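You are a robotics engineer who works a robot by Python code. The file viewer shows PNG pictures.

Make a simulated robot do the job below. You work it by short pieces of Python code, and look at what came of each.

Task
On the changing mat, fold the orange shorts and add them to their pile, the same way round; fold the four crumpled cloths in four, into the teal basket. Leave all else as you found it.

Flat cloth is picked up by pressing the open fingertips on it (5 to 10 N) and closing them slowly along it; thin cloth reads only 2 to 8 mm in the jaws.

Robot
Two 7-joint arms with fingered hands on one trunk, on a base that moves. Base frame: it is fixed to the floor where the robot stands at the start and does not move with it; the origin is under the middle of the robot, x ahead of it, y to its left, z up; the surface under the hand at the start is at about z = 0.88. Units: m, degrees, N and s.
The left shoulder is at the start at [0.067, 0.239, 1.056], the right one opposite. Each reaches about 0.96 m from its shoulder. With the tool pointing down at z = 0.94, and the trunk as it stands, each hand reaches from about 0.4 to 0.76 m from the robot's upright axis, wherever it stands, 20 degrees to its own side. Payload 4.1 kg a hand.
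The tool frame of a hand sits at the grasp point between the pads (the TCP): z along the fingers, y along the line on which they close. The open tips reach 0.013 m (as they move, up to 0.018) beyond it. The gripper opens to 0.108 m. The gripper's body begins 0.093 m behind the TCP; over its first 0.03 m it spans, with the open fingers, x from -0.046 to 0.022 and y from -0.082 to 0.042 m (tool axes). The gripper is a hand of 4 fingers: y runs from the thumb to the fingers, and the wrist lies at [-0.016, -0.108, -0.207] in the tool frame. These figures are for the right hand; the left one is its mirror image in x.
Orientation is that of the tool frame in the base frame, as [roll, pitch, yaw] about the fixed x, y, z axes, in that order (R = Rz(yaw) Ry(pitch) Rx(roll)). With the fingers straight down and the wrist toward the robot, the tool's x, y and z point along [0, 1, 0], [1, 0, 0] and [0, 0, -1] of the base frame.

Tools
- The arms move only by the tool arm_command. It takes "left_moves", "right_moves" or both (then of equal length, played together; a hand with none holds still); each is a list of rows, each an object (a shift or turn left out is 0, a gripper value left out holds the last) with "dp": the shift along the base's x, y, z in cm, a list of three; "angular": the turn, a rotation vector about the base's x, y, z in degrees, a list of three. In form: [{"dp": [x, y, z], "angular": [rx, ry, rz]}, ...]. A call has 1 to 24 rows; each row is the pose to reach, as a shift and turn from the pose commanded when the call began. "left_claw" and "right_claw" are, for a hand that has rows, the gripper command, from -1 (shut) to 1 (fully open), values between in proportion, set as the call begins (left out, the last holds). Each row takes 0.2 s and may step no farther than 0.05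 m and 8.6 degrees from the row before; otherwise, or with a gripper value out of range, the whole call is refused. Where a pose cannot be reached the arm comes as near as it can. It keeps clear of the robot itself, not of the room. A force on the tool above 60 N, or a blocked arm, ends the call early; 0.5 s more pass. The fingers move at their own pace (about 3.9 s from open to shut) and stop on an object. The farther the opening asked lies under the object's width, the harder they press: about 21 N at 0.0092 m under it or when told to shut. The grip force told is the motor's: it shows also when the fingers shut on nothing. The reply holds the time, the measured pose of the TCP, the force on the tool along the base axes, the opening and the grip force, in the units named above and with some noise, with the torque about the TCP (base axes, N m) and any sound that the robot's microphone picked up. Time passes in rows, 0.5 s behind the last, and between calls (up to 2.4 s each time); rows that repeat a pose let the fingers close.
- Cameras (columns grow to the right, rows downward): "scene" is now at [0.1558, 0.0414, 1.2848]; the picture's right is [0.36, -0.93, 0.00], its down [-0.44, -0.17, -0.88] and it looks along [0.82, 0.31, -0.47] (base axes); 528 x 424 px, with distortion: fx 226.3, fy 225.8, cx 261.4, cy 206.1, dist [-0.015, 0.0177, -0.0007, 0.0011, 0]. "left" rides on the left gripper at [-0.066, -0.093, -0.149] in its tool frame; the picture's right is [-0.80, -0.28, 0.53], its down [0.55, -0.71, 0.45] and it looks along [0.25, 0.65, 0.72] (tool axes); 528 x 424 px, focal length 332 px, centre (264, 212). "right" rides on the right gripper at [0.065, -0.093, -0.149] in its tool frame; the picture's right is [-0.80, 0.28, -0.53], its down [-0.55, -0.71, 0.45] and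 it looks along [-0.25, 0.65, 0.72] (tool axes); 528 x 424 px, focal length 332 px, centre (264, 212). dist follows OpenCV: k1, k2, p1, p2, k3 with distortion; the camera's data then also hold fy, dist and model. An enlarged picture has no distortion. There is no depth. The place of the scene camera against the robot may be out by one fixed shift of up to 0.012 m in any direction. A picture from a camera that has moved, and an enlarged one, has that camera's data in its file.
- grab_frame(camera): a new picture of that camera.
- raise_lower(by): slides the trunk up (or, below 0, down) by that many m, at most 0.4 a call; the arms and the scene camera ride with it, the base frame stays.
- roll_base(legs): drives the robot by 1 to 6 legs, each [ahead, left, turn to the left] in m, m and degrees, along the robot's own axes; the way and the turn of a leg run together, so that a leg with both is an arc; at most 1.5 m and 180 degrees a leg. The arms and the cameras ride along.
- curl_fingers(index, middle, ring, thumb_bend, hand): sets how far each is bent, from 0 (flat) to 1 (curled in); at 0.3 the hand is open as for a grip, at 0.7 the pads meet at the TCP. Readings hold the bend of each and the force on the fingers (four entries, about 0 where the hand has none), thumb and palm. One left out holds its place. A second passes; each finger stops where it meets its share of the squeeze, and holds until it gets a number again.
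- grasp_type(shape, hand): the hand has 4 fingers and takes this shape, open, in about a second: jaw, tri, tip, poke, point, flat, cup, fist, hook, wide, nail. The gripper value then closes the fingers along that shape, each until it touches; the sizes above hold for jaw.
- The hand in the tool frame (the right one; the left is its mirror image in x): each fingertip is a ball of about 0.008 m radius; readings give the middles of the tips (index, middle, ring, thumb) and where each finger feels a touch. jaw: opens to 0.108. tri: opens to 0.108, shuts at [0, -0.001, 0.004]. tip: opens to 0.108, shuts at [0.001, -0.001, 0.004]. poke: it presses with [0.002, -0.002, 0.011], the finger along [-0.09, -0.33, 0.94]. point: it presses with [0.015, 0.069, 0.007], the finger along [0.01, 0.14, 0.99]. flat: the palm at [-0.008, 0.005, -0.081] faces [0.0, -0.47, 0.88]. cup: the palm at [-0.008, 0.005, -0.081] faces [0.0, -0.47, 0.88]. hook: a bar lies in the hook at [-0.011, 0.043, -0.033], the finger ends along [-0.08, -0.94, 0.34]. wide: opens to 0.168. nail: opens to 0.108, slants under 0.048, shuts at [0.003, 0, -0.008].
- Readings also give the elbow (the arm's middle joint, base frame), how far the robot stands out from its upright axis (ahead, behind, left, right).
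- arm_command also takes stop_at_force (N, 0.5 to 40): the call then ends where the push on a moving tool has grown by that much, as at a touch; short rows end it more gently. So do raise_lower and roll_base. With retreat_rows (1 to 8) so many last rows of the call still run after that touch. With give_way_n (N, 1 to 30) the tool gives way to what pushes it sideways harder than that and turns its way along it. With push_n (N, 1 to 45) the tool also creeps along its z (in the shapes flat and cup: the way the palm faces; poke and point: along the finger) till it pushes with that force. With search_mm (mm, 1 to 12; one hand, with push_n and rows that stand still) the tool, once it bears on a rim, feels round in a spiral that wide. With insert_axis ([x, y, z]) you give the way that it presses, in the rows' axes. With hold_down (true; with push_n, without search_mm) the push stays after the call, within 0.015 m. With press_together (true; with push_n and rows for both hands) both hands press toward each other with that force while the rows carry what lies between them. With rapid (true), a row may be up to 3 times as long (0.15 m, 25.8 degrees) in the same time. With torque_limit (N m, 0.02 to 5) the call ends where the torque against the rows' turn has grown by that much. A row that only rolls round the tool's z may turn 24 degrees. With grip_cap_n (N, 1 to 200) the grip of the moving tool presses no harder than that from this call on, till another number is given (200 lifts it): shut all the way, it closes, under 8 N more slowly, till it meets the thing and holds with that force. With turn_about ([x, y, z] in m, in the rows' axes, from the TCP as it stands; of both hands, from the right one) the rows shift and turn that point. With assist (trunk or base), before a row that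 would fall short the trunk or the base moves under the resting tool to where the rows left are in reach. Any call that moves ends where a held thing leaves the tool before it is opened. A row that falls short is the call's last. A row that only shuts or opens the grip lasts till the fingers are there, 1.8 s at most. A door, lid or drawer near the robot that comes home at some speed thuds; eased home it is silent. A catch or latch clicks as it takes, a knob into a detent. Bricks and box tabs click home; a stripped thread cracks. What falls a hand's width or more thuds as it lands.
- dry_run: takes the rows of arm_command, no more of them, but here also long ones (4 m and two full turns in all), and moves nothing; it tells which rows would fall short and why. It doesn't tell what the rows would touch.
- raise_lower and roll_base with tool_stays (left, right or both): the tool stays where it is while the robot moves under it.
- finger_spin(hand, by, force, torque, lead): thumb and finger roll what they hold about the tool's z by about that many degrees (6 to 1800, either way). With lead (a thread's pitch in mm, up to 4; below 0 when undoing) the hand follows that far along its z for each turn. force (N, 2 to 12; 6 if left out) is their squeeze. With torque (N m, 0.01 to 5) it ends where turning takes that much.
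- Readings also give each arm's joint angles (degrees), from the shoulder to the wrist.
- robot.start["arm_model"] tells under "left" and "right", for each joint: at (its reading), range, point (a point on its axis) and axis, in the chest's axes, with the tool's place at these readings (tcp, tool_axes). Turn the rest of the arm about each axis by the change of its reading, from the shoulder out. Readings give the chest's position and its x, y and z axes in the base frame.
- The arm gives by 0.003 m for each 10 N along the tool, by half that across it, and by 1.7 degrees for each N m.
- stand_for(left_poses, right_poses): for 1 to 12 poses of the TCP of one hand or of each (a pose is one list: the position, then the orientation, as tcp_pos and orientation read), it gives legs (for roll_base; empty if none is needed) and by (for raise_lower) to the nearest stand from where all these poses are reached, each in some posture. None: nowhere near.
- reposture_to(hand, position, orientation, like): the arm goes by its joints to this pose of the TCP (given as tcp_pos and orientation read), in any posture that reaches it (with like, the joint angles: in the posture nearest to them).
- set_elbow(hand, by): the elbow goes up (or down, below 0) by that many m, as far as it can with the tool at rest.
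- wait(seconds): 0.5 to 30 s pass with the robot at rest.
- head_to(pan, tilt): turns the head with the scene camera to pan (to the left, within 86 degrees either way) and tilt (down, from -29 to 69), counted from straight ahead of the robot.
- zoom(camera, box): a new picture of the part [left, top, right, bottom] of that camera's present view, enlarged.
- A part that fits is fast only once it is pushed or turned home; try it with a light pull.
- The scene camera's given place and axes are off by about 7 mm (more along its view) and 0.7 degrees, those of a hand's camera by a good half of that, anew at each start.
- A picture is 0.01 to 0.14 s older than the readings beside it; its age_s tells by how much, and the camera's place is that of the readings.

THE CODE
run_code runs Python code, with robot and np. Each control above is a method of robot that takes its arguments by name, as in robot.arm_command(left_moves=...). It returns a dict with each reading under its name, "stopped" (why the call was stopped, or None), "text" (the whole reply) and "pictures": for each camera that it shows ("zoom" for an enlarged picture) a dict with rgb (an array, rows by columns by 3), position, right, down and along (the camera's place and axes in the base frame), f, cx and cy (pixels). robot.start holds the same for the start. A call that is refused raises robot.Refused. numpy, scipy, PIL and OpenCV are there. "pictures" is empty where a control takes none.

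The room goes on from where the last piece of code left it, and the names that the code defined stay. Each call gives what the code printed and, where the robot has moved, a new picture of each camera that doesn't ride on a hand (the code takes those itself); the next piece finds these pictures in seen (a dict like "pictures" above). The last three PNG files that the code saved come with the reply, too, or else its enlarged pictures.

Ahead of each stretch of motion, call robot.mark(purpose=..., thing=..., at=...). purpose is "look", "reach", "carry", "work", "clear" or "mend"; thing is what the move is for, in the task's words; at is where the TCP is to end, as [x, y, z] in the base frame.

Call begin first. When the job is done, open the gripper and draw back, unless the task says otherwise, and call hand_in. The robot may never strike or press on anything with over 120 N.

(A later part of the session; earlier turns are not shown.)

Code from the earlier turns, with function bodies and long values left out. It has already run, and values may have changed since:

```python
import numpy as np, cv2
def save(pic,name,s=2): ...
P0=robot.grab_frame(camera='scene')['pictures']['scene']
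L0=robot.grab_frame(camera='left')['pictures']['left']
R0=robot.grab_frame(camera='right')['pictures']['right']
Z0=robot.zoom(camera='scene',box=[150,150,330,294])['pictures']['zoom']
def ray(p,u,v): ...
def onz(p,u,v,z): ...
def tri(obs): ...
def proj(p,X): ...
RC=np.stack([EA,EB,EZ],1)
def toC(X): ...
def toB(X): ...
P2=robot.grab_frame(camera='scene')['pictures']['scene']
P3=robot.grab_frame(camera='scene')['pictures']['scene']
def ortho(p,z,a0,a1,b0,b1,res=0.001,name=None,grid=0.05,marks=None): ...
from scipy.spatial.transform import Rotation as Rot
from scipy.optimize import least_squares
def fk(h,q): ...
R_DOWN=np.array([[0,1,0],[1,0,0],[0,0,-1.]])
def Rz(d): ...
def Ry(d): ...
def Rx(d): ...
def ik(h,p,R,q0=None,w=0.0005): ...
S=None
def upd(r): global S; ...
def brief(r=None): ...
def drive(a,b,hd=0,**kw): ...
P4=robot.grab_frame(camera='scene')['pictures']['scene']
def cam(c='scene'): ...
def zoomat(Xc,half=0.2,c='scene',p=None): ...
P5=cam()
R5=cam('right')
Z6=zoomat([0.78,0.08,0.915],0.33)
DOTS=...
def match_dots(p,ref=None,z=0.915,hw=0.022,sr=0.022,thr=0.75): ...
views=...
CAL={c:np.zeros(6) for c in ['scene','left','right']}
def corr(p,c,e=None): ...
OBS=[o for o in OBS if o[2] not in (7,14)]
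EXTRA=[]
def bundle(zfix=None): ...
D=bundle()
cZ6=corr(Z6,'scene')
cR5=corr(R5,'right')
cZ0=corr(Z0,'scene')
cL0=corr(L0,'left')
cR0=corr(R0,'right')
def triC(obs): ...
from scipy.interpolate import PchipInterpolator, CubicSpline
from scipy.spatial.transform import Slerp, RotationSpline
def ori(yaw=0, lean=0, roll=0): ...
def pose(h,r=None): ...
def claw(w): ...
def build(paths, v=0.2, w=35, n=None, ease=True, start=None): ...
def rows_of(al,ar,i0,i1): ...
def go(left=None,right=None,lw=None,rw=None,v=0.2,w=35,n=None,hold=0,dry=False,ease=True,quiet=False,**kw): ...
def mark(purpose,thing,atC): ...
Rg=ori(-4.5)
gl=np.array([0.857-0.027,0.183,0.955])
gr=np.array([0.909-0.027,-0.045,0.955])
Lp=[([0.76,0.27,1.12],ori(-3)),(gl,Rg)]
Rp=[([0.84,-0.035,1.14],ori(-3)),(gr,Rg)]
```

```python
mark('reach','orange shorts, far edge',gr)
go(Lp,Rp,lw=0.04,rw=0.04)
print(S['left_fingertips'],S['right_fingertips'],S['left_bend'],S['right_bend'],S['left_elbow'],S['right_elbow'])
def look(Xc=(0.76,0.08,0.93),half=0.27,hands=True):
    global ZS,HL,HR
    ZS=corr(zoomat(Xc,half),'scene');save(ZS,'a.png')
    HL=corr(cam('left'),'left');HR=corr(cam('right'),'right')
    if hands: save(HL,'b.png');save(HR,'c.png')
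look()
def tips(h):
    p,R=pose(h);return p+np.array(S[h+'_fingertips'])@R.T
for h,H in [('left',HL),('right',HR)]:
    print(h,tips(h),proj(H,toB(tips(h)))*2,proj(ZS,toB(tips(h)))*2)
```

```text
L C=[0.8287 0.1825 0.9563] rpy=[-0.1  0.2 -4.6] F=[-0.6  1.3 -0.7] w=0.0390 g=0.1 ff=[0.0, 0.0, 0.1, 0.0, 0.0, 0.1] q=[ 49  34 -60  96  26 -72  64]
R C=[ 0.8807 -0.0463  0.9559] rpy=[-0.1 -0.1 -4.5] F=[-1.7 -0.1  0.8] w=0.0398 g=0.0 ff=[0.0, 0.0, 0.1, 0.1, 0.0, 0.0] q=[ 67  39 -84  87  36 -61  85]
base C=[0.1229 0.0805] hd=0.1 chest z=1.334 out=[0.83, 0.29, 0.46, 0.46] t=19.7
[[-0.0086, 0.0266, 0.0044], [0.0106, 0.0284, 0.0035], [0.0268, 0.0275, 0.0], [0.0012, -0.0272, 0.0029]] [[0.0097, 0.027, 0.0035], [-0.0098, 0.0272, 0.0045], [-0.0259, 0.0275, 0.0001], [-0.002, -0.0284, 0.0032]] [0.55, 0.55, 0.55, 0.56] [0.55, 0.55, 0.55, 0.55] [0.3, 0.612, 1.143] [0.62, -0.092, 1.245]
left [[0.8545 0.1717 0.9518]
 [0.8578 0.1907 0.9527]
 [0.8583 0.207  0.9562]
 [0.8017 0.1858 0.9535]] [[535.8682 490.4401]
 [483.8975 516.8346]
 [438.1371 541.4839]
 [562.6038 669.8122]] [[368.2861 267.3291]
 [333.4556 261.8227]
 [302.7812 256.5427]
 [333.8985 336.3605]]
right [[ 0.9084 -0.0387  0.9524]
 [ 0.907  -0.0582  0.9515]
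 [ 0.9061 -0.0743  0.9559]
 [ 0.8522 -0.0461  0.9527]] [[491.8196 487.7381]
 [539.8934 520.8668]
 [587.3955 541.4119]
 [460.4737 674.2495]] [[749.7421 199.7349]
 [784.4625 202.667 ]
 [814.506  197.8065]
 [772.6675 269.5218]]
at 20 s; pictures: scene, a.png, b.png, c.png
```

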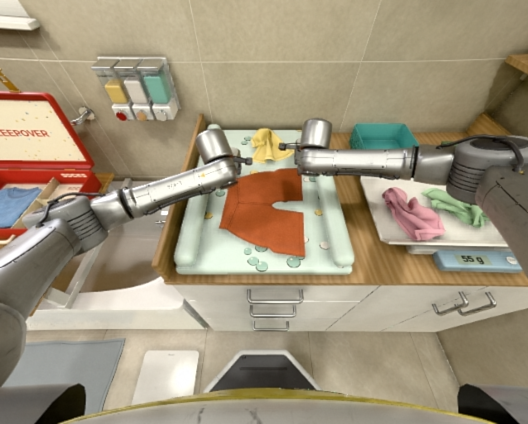

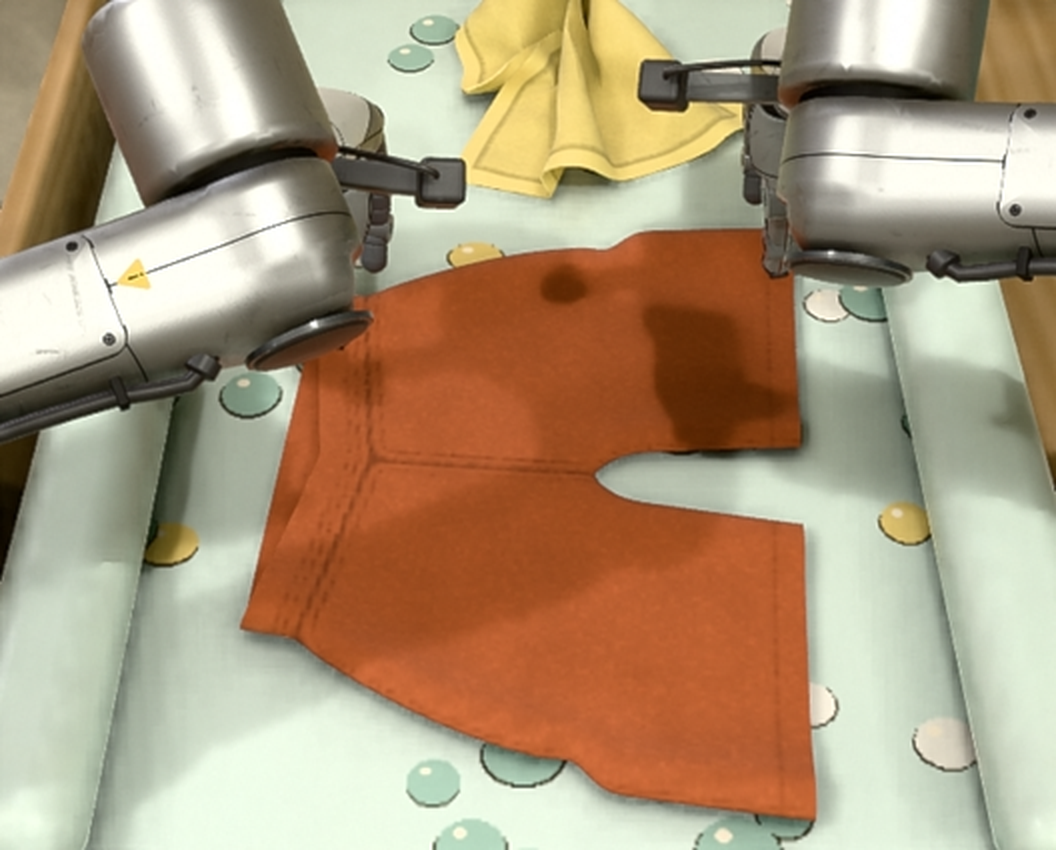

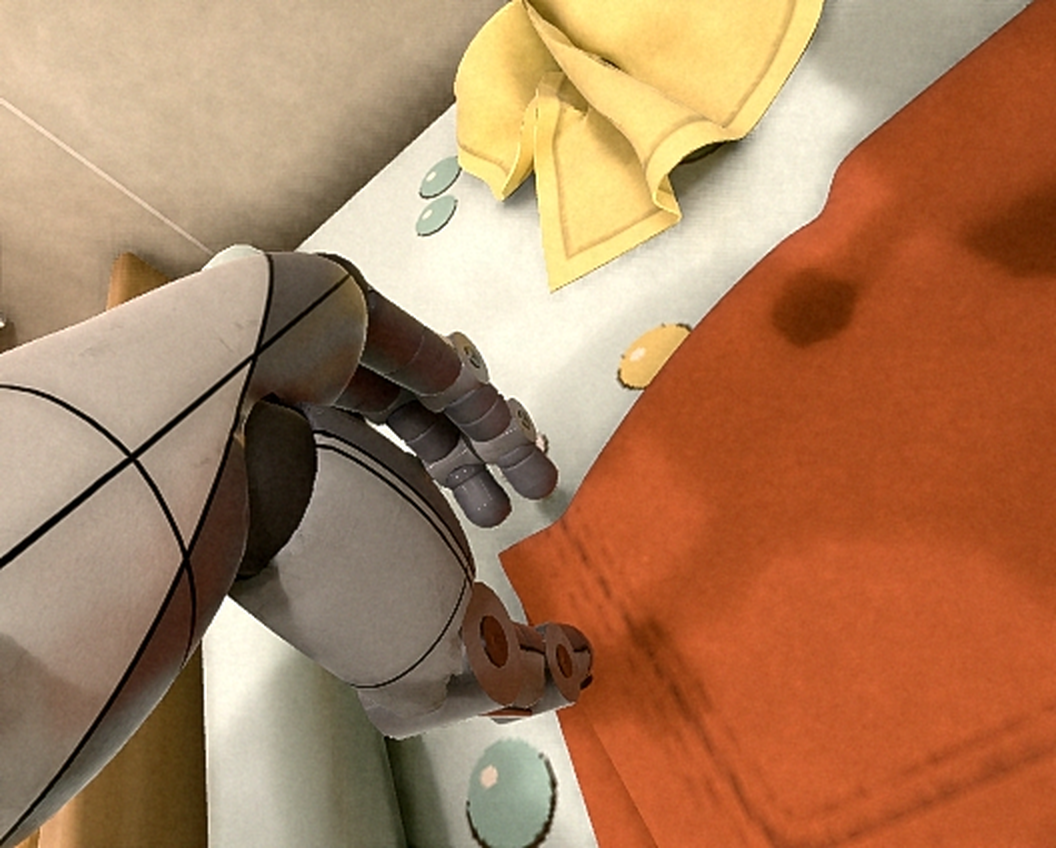

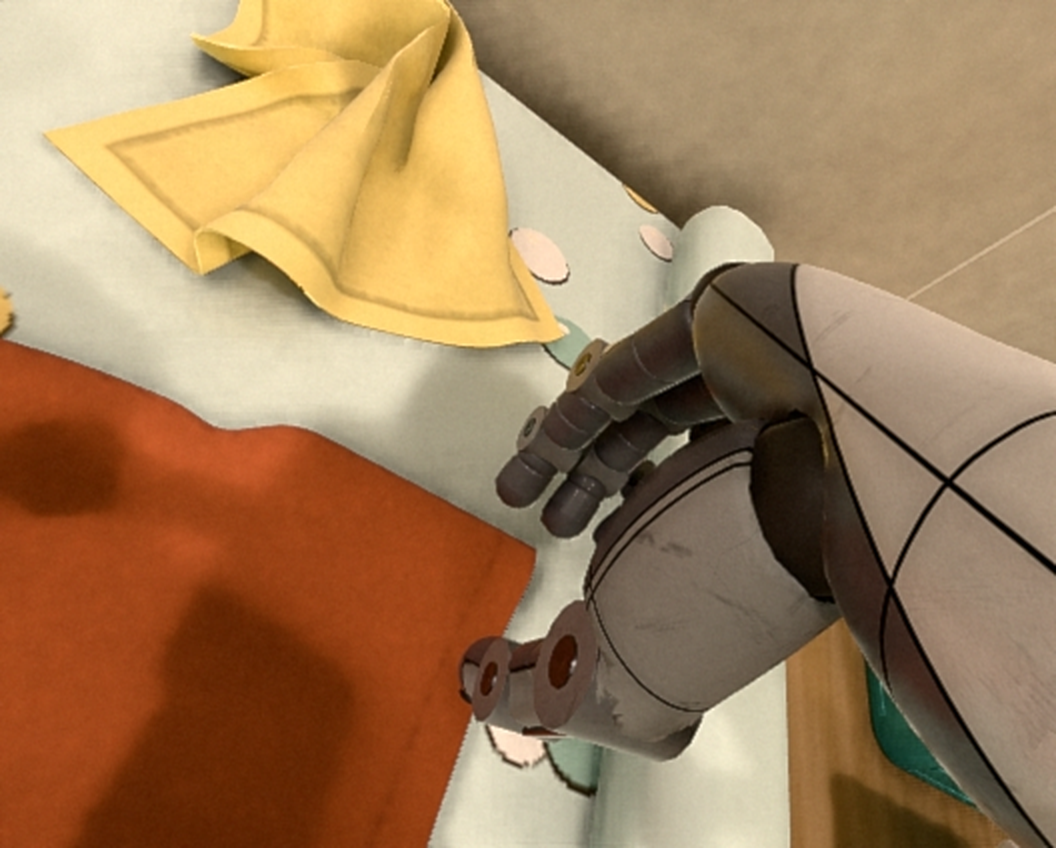

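```python
rl=cam('left');rr=cam('right');rz=zoomat((0.76,0.08,0.93),0.27)
tl=toB(tips('left'));tr=toB(tips('right'))
EXTRA=[('left',rl,tl[0],np.array([535,477])/2,0.0007),('left',rl,tl[1],np.array([487,505])/2,0.0007),('left',rl,tl[3],np.array([568,655])/2,0.0015),
('right',rr,tr[0],np.array([519,484])/2,0.0007),('right',rr,tr[1],np.array([565,516])/2,0.0007),('right',rr,tr[3],np.array([484,668])/2,0.0015),
('scene',rz,tl[0],np.array([373,260])/2,0.001),('scene',rz,tr[0],np.array([753,192])/2,0.001),('scene',rz,tr[3],np.array([777,266])/2,0.001)]
for c,p in [('left',rl),('right',rr)]:
    m=match_dots(p,thr=0.8);print(c,{k:v[1:] for k,v in m.items()})
    OBS+= [(c,p,i,v[0]) for i,v in m.items() if i not in (7,14,4,12)]
D=bundle();print((D-DOTS).mean(0))
cZ6=corr(Z6,'scene');cR5=corr(R5,'right');cZ0=corr(Z0,'scene');cL0=corr(L0,'left');cR0=corr(R0,'right');HL=corr(rl,'left');HR=corr(rr,'right')
print('hem far outer',triC([(cZ6,751,268),(cR5,459,597),(cZ0,747,266),(cR0,216,119),(HR,536,550)]))
print('hem near outer',triC([(cZ6,772,765),(cZ0,727,681)]))
print('waist far',triC([(cZ6,352,321),(cR5,210,506),(cZ0,300,304),(cL0,527,234),(HL,498,554)]))
print('waist near',triC([(cZ6,287,604),(cR5,7,728),(cL0,757,390)]))
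print('yellow c1',triC([(cZ6,461,228),(HR,45,134),(HL,553,293)]))
for c,p,X,uv,sg in EXTRA: print(c,(proj(corr(p,c),X)[0]-uv).round(1))
```

```text
left {2: (-0.006, 0.0115, 0.95), 3: (-0.006, 0.0105, 0.96)}
right {13: (-0.012, 0.0085, 0.96)}
scene [-0.0041  0.0052  0.0022] [ 0.2671 -0.2247 -0.0891]
left [-0.0008 -0.002  -0.0051] [-0.0514  0.1702  0.0539]
right [ 0.0001 -0.0033 -0.0024] [ 0.1413  0.548  -0.2886]
z 0.9171377904175837 rms 0.7305979048812237
[-0.0025  0.0068]
hem far outer (array([ 0.9077, -0.0637,  0.9277]), array([0.0003, 0.0014, 0.0009, 0.0011, 0.0011]))
hem near outer (array([ 0.5446, -0.0369,  0.923 ]), array([0.0004, 0.0004]))
waist far (array([0.8584, 0.2036, 0.9252]), array([0.0001, 0.0016, 0.0004, 0.0011, 0.0014]))
waist near (array([0.6414, 0.2208, 0.9204]), array([0.0003, 0.0005, 0.0006]))
yellow c1 (array([0.964 , 0.1366, 0.9139]), array([0.0006, 0.0002, 0.0005]))
left [0.6 0.9]
left [-1.  0.]
left [-2.4 -1.1]
right [-2.6 -0.2]
right [-1.7  0.6]
right [1.6 1.5]
scene [-0.5  0.5]
scene [0.6 1. ]
scene [ 0.1 -1.1]
at 20 s; pictures: 048_zoom.png
```

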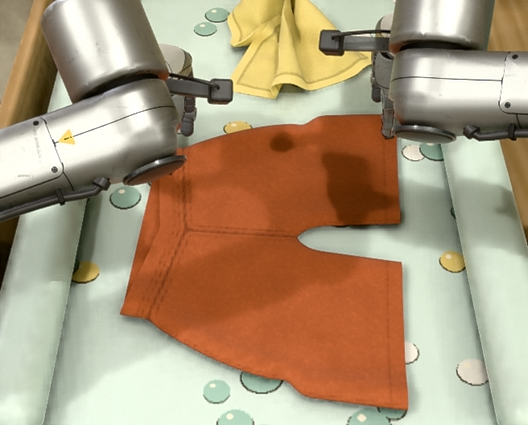

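```python
mark('reach','orange shorts, far edge',[0.881,-0.04,0.932])
go([([0.829,0.183,0.945],Rg)],[([0.881,-0.040,0.945],Rg)],n=2,hold=6,push_n=6)
print(S['text'])
look()
```

```text
L C=[0.8299 0.1829 0.9298] rpy=[-0.1 -0.1 -4.7] F=[-1.1  1.5  7. ] w=0.0397 g=0.1 ff=[0.1, 0.0, 0.0, 0.0, 0.1, 0.0] q=[ 47  32 -61  92  24 -69  64]
R C=[ 0.8807 -0.0395  0.9357] rpy=[-0.1 -0.1 -4.5] F=[-2.  -0.4  2.5] w=0.0398 g=0.0 ff=[0.0, 0.0, 0.1, 0.0, 0.0, 0.1] q=[ 65  37 -84  84  35 -60  85]
base C=[0.1229 0.0805] hd=0.1 chest z=1.335 out=[0.83, 0.29, 0.46, 0.45] t=21.6
t: 21.6
left_tcp_pos: [0.7117, 0.4645, 0.9298]
left_orientation: [179.9, 0.1, 106.0]
left_ft_force: [-1.6, 1.0, 7.0]
left_mean force: [-1.18, 0.9, 2.24]
left_wrist_torque: [-0.02, -0.04, -0.14]
left_width: 0.0397
left_finger_force: 0.1
left_shape: jaw
left_bend: [0.55, 0.55, 0.55, 0.56]
left_finger forces: [0.1, 0.0, 0.0, 0.0, 0.1, 0.0]
left_fingertips: [[-0.0086, 0.0266, 0.0044], [0.0106, 0.0284, 0.0035], [0.0268, 0.0275, 0.0], [0.0012, -0.0272, 0.0029]]
left_joint angles: [47.4, 32.3, -60.6, 92.4, 23.7, -69.4, 63.8]
left_elbow: [0.296, 0.605, 1.13]
right_tcp_pos: [0.8378, 0.2743, 0.9357]
right_orientation: [179.9, 0.1, 106.2]
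right_ft_force: [-1.7, -1.1, 2.5]
right_mean force: [-1.7, -0.96, 1.89]
right_wrist_torque: [0.17, -0.31, 0.03]
right_width: 0.0398
right_finger_force: 0.0
right_shape: jaw
right_bend: [0.55, 0.55, 0.55, 0.55]
right_finger forces: [0.0, 0.0, 0.1, 0.0, 0.0, 0.1]
right_fingertips: [[0.0097, 0.027, 0.0035], [-0.0098, 0.0272, 0.0045], [-0.0259, 0.0275, 0.0001], [-0.002, -0.0284, 0.0032]]
right_joint angles: [65.2, 37.0, -84.4, 84.0, 34.8, -59.8, 84.9]
right_elbow: [0.616, -0.082, 1.23]
left joints allow a turn about the tool's z of: [120.0, -60.0]
right joints allow a turn about the tool's z of: [80.0, -50.0]
trunk travel left (down, up): [-0.842, 0.098]
robot x, y, heading: [0.0865, 0.1187, 20.8]
stands out: [0.83, 0.29, 0.46, 0.45]
chest position: [0.0875, 0.1191, 1.3345]
chest axes: [[0.9342, 0.3567, -0.004], [-0.3567, 0.9342, 0.0], [0.0037, 0.0014, 1.0]]
head pan, tilt: [-0.1, 51.9]
at 22 s; pictures: scene, a.png, b.png, c.png
```

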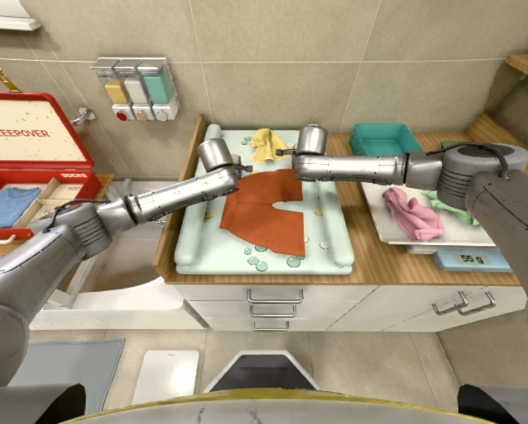

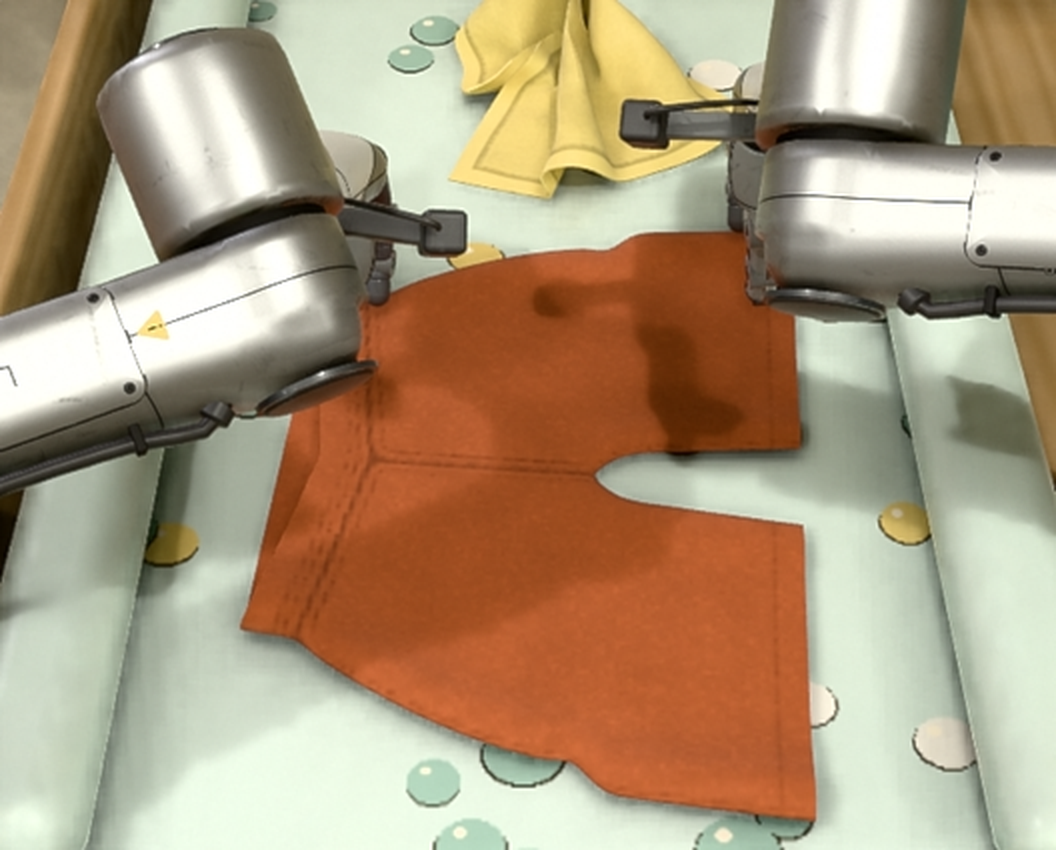

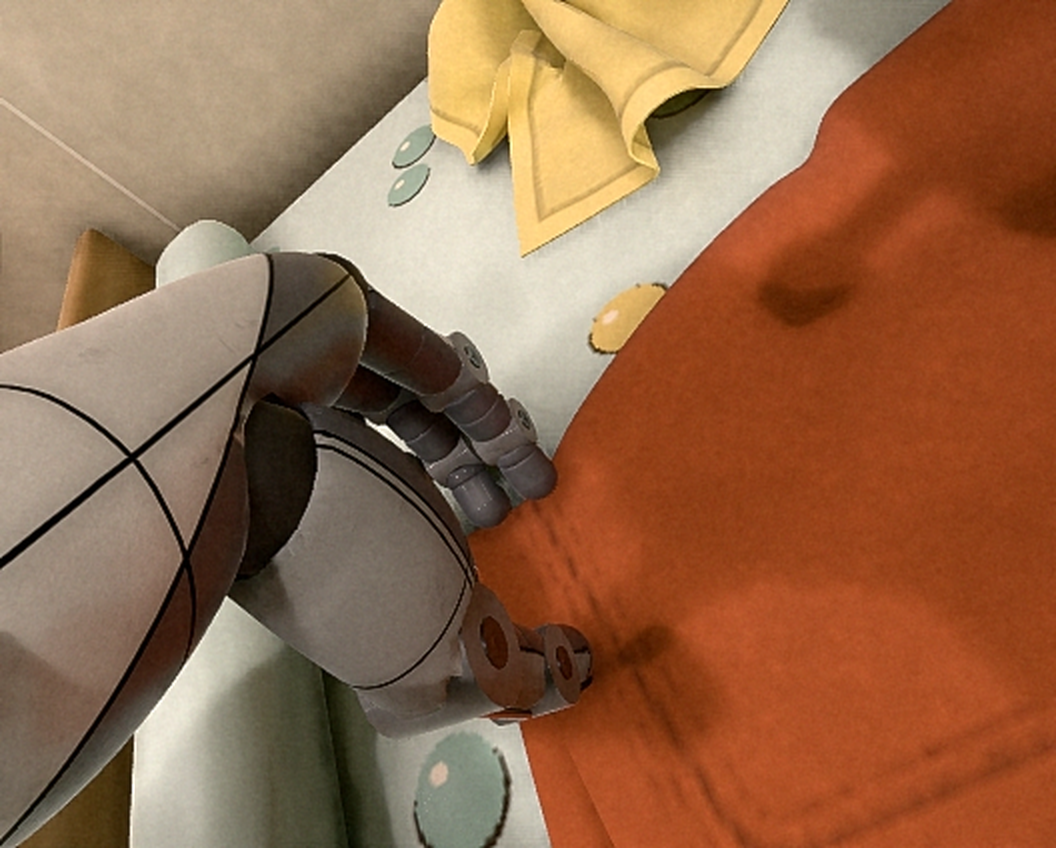

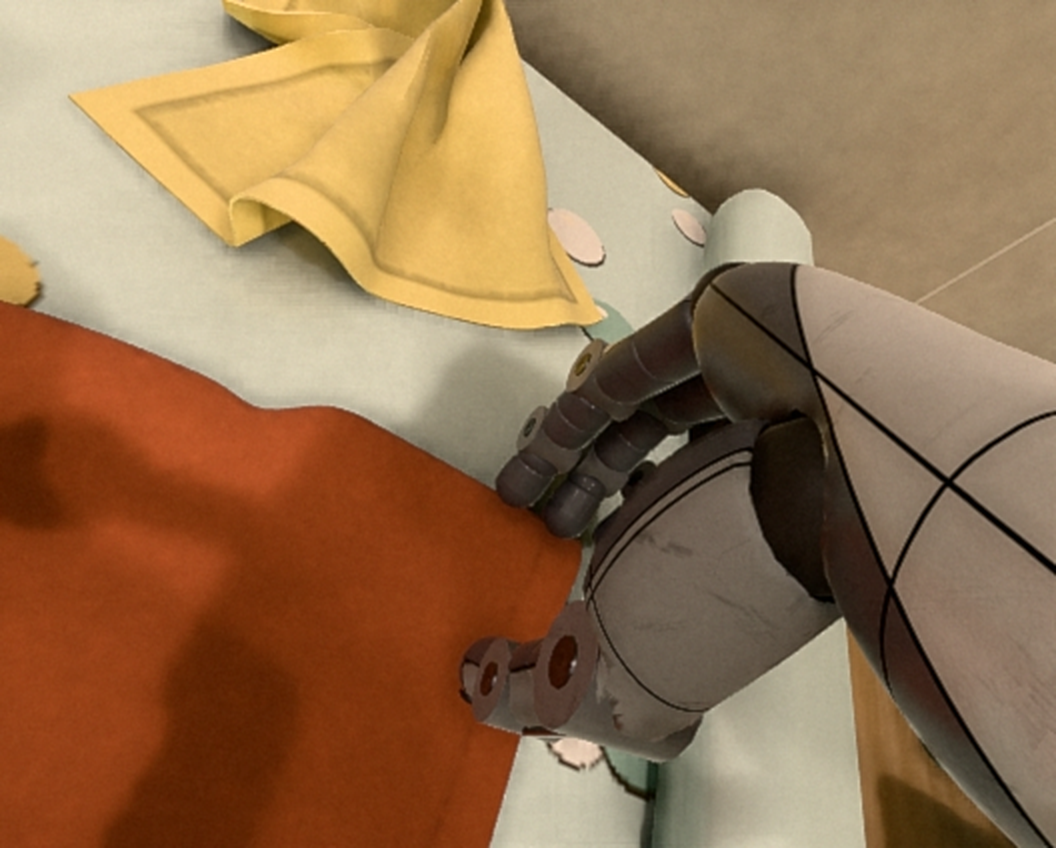

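```python
go(right=[(pose('right')[0]-[0,0,0.004],None)],n=1,hold=3,push_n=7)
print(S['text'][:1500] if False else '',S.get('right_mean force'))
if toC(S['right_ft_force'])[2]>5:
    mark('work','orange shorts, pinch the far edge',[0.866,-0.04,0.93])
    d=Rg@np.array([0,-0.015,0])
    go([(pose('left')[0]+d,None)],[(pose('right')[0]+d,None)],lw=0,rw=0,n=8,hold=2,ease=False,push_n=7)
    print(S['left_fingertips'],S['right_fingertips'])
look()
```

```text
L C=[0.8292 0.1826 0.9295] rpy=[-0.1 -0.2 -4.7] F=[-1.   0.9  5.3] w=0.0345 g=1.4 ff=[0.1, 0.1, 0.0, 0.0, 0.0, 0.1] q=[ 47  32 -61  93  24 -69  64]
R C=[ 0.8808 -0.0397  0.9296] rpy=[-0.1 -0.1 -4.5] F=[-2.4  0.2  3.4] w=0.0399 g=0.0 ff=[0.0, 0.0, 0.0, 0.0, 0.0, 0.0] q=[ 65  37 -84  83  34 -59  85]
base C=[0.1229 0.0805] hd=0.1 chest z=1.335 out=[0.83, 0.29, 0.46, 0.45] t=22.9
 [-2.33, -0.7, 2.64]
at 23 s; pictures: scene, a.png, b.png, c.png
```

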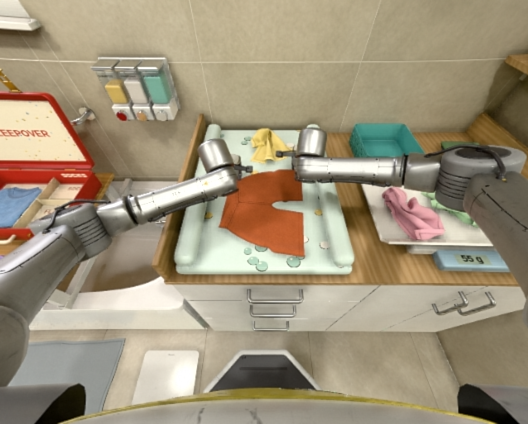

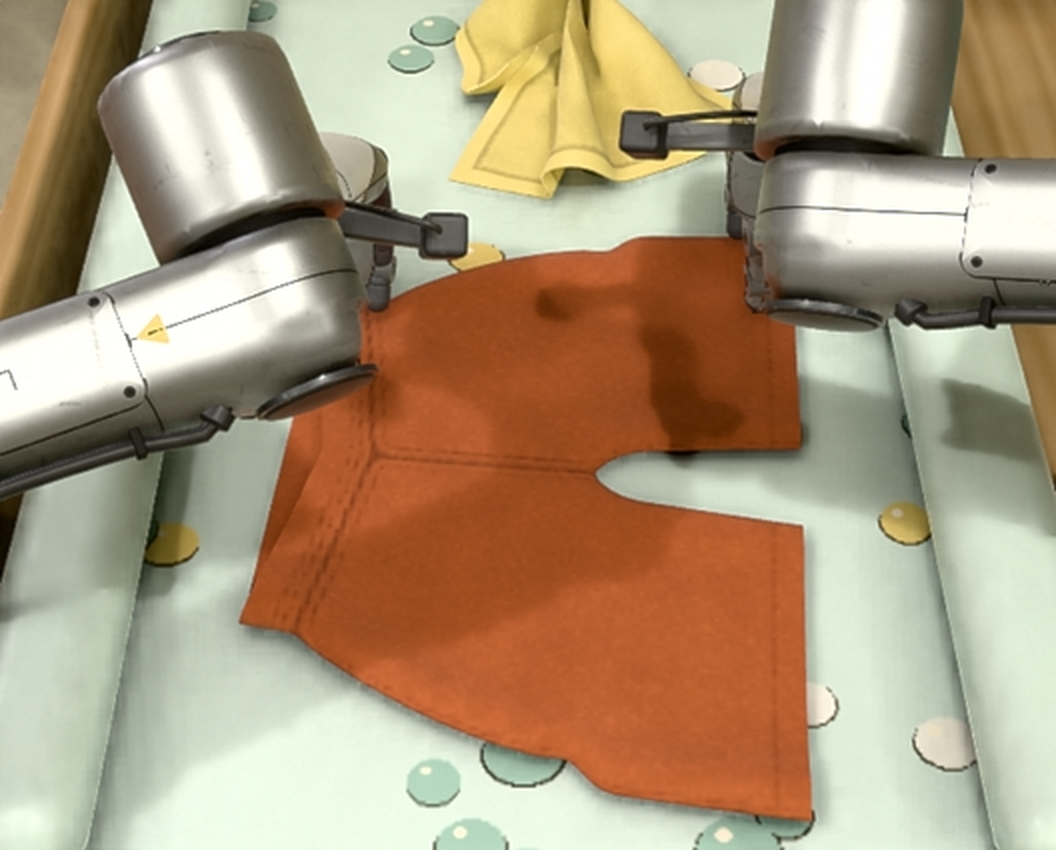

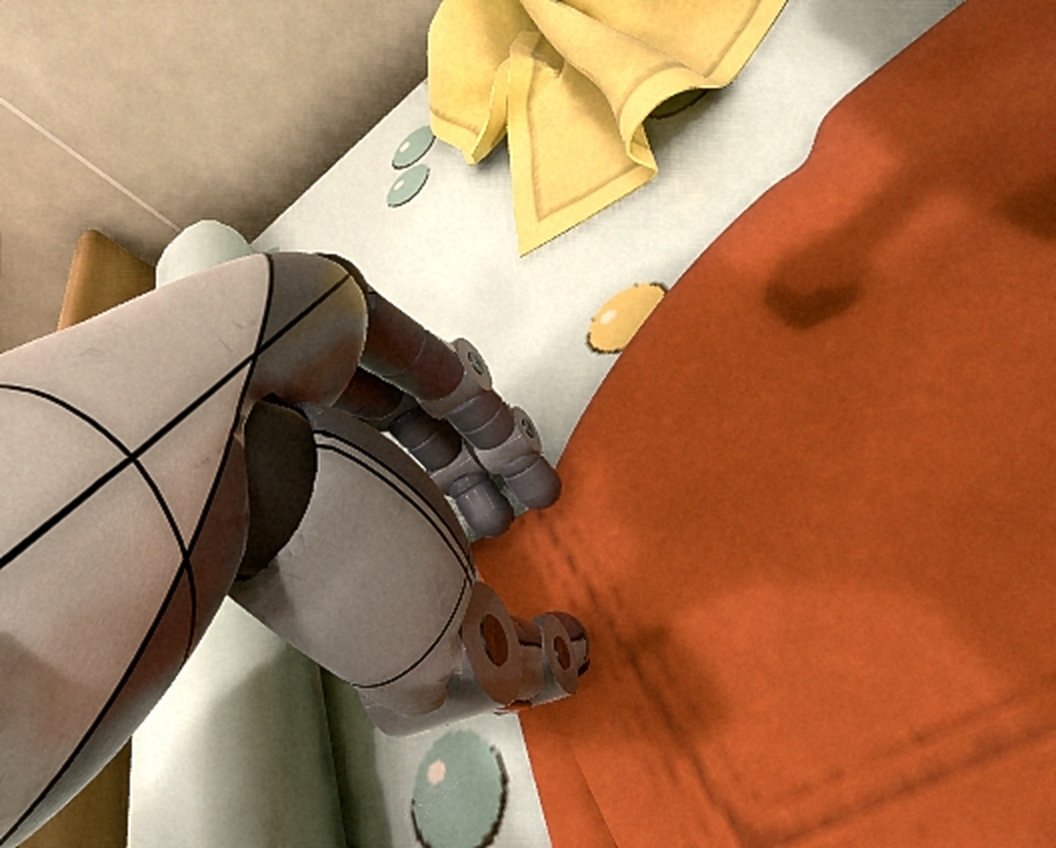

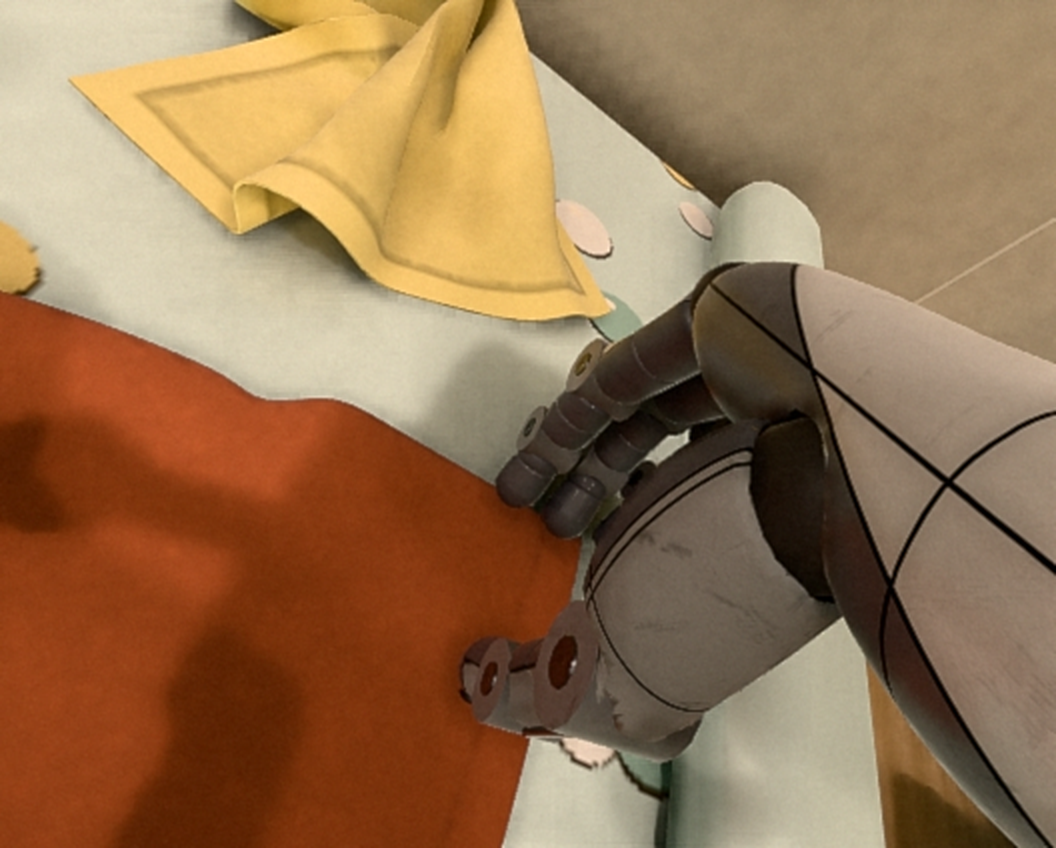

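```python
mark('work','orange shorts, pinch the far edge',[0.866,-0.04,0.928])
d=Rg@np.array([0,-0.014,0])
pl=pose('left')[0];pr=pose('right')[0]
go([(pl+d*0.12,None),(pl+d,None)],[(pr+d*0.12-[0,0,0.002],None),(pr+d-[0,0,0.002],None)],lw=0,rw=0,n=8,hold=2,ease=False,push_n=7)
print(S['left_fingertips'],S['right_fingertips'])
look()
```

```text
L C=[0.8167 0.1839 0.9284] rpy=[-0.2 -0.7 -4.6] F=[1.9 0.  6.8] w=0.0129 g=21.0 ff=[0.0, 0.0, 0.0, 0.0, 0.0, 0.0] q=[ 46  33 -61  95  22 -70  65]
R C=[ 0.8673 -0.0385  0.9301] rpy=[ 0.  -0.1 -4.4] F=[-0.8 -0.1  7.2] w=0.0000 g=20.8 ff=[0.0, 0.0, 0.0, 0.0, 0.0, 0.0] q=[ 64  38 -84  86  33 -61  86]
base C=[0.1229 0.0805] hd=0.1 chest z=1.335 out=[0.8, 0.29, 0.46, 0.46] t=25.4
[[-0.0077, 0.013, 0.0021], [0.0104, 0.0137, 0.004], [0.0273, 0.0073, 0.0001], [-0.0011, -0.0055, -0.0002]] [[0.008, 0.0046, 0.0053], [-0.0093, 0.0029, 0.004], [-0.0272, 0.001, 0.0014], [0.0006, -0.009, 0.003]]
at 25 s; pictures: scene, a.png, b.png, c.png
```

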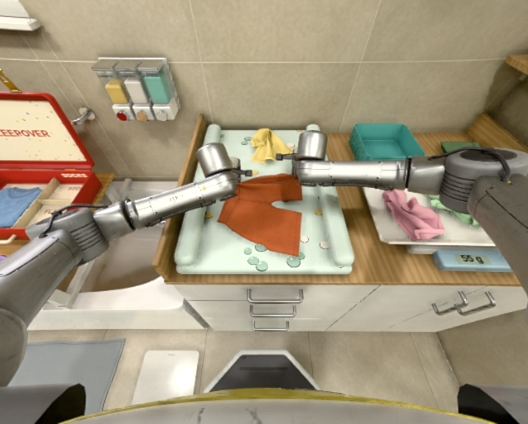

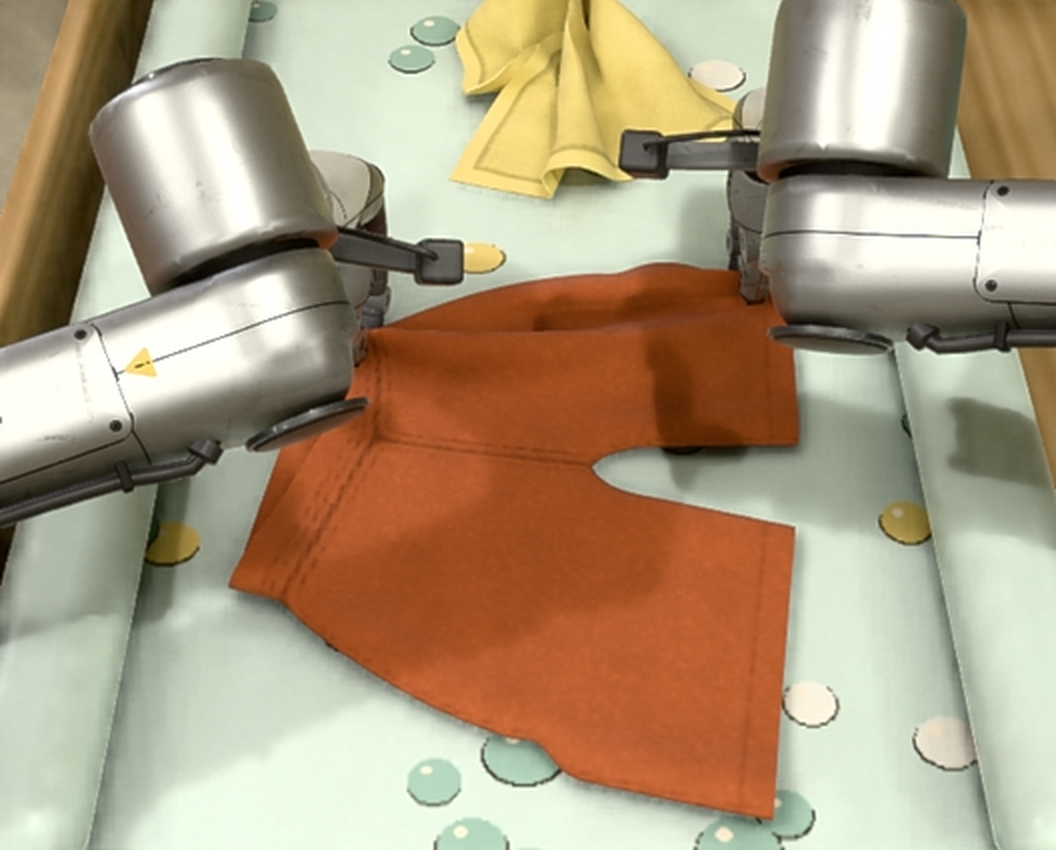

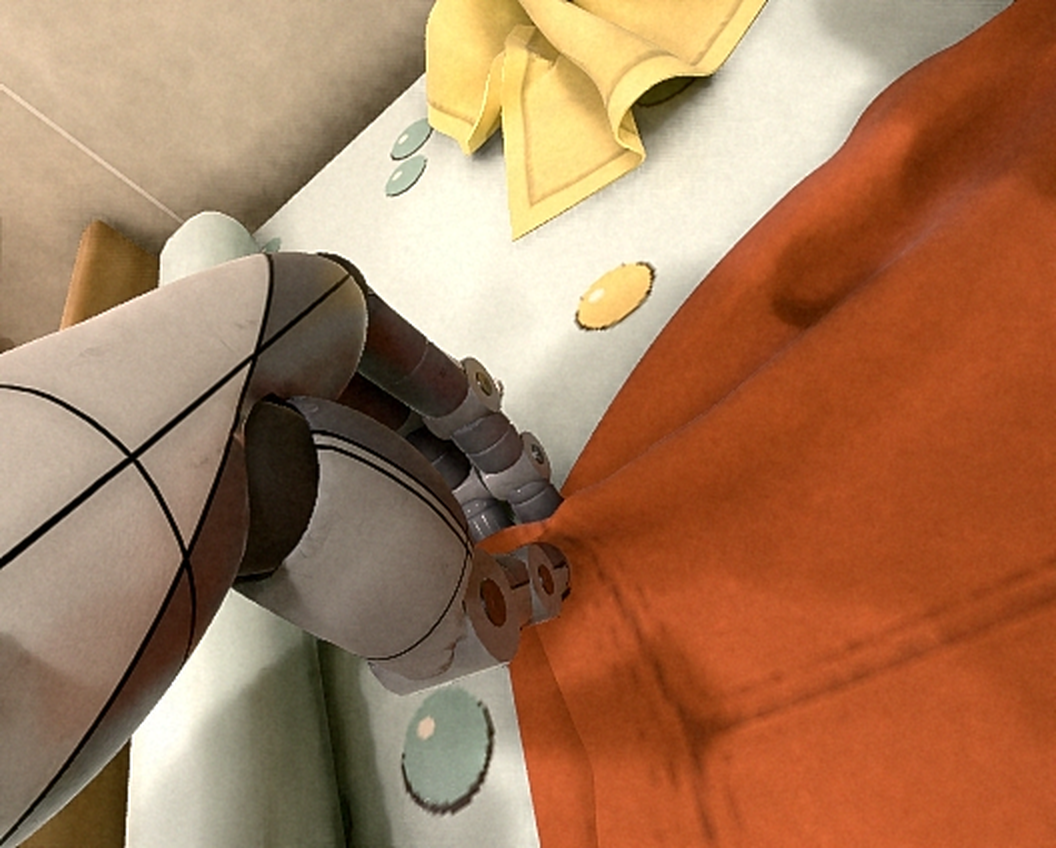

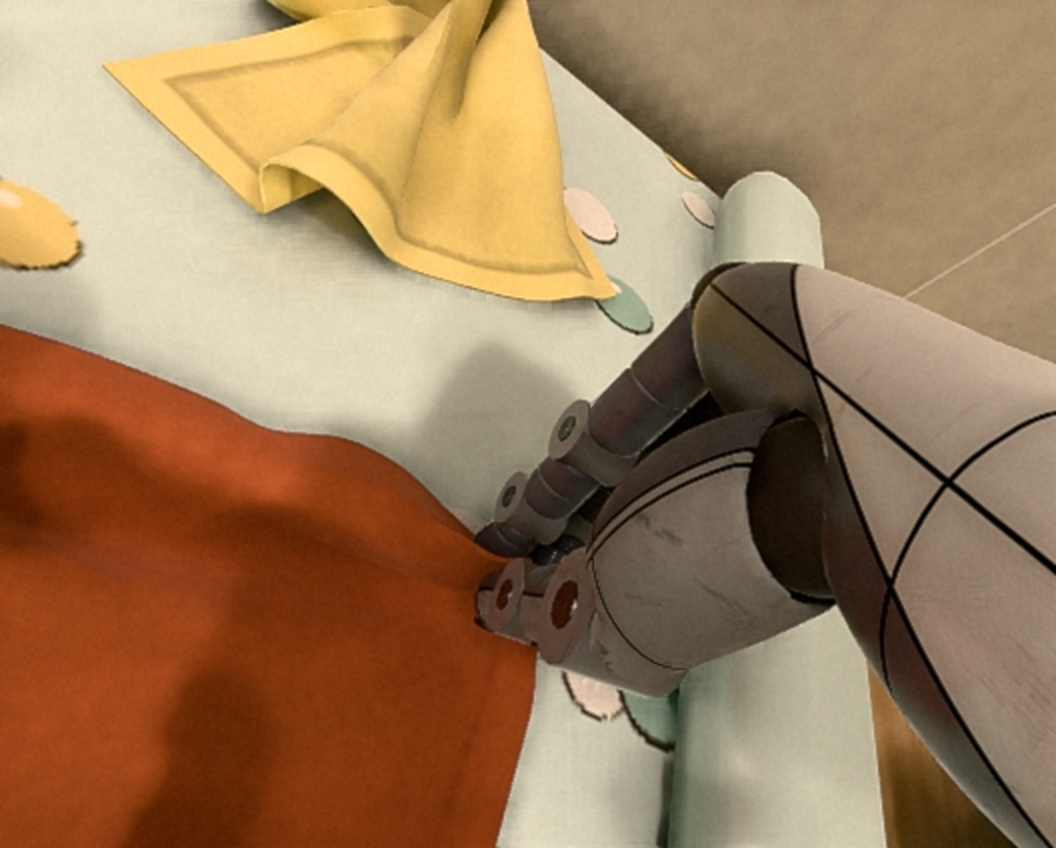

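```python
save(robot.zoom(camera='right',box=[200,235,320,331])['pictures']['zoom'],'a.png')
save(zoomat([0.867,-0.04,0.93],0.06),'b.png')
save(robot.zoom(camera='left',box=[210,230,330,326])['pictures']['zoom'],'c.png')
print(S['text'])
```

```text
t: 25.4
left_tcp_pos: [0.699, 0.4607, 0.9284]
left_orientation: [179.3, 0.2, 106.1]
left_ft_force: [1.8, 0.7, 6.8]
left_mean force: [2.17, 0.23, 6.42]
left_wrist_torque: [-0.12, -0.18, -0.08]
left_width: 0.0129
left_finger_force: 21.0
left_shape: jaw
left_bend: [0.68, 0.66, 0.7, 0.66]
left_finger forces: [0.0, 0.0, 0.0, 0.0, 0.0, 0.0]
left_fingertips: [[-0.0077, 0.013, 0.0021], [0.0104, 0.0137, 0.004], [0.0273, 0.0073, 0.0001], [-0.0011, -0.0055, -0.0002]]
left_joint angles: [45.7, 33.0, -60.6, 95.2, 21.9, -70.3, 64.9]
left_elbow: [0.286, 0.608, 1.124]
right_tcp_pos: [0.8249, 0.2705, 0.9301]
right_orientation: [179.9, 0.0, 106.3]
right_ft_force: [-0.7, -0.4, 7.2]
right_mean force: [-0.79, -0.15, 7.09]
right_wrist_torque: [0.08, 0.06, 0.18]
right_width: 0.0
right_finger_force: 20.8
right_shape: jaw
right_bend: [0.7, 0.71, 0.71, 0.69]
right_finger forces: [0.0, 0.0, 0.0, 0.0, 0.0, 0.0]
right_fingertips: [[0.008, 0.0046, 0.0053], [-0.0093, 0.0029, 0.004], [-0.0272, 0.001, 0.0014], [0.0006, -0.009, 0.003]]
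right_joint angles: [63.8, 37.6, -84.1, 86.5, 33.0, -61.0, 86.3]
right_elbow: [0.614, -0.089, 1.224]
left joints allow a turn about the tool's z of: [130.0, -70.0]
right joints allow a turn about the tool's z of: [90.0, -50.0]
trunk travel left (down, up): [-0.842, 0.098]
robot x, y, heading: [0.0865, 0.1187, 20.8]
stands out: [0.8, 0.29, 0.46, 0.46]
chest position: [0.0869, 0.1189, 1.3345]
chest axes: [[0.9342, 0.3567, -0.0035], [-0.3567, 0.9342, 0.0], [0.0032, 0.0012, 1.0]]
head pan, tilt: [-0.1, 51.9]
at 25 s; pictures: a.png, b.png, c.png
```

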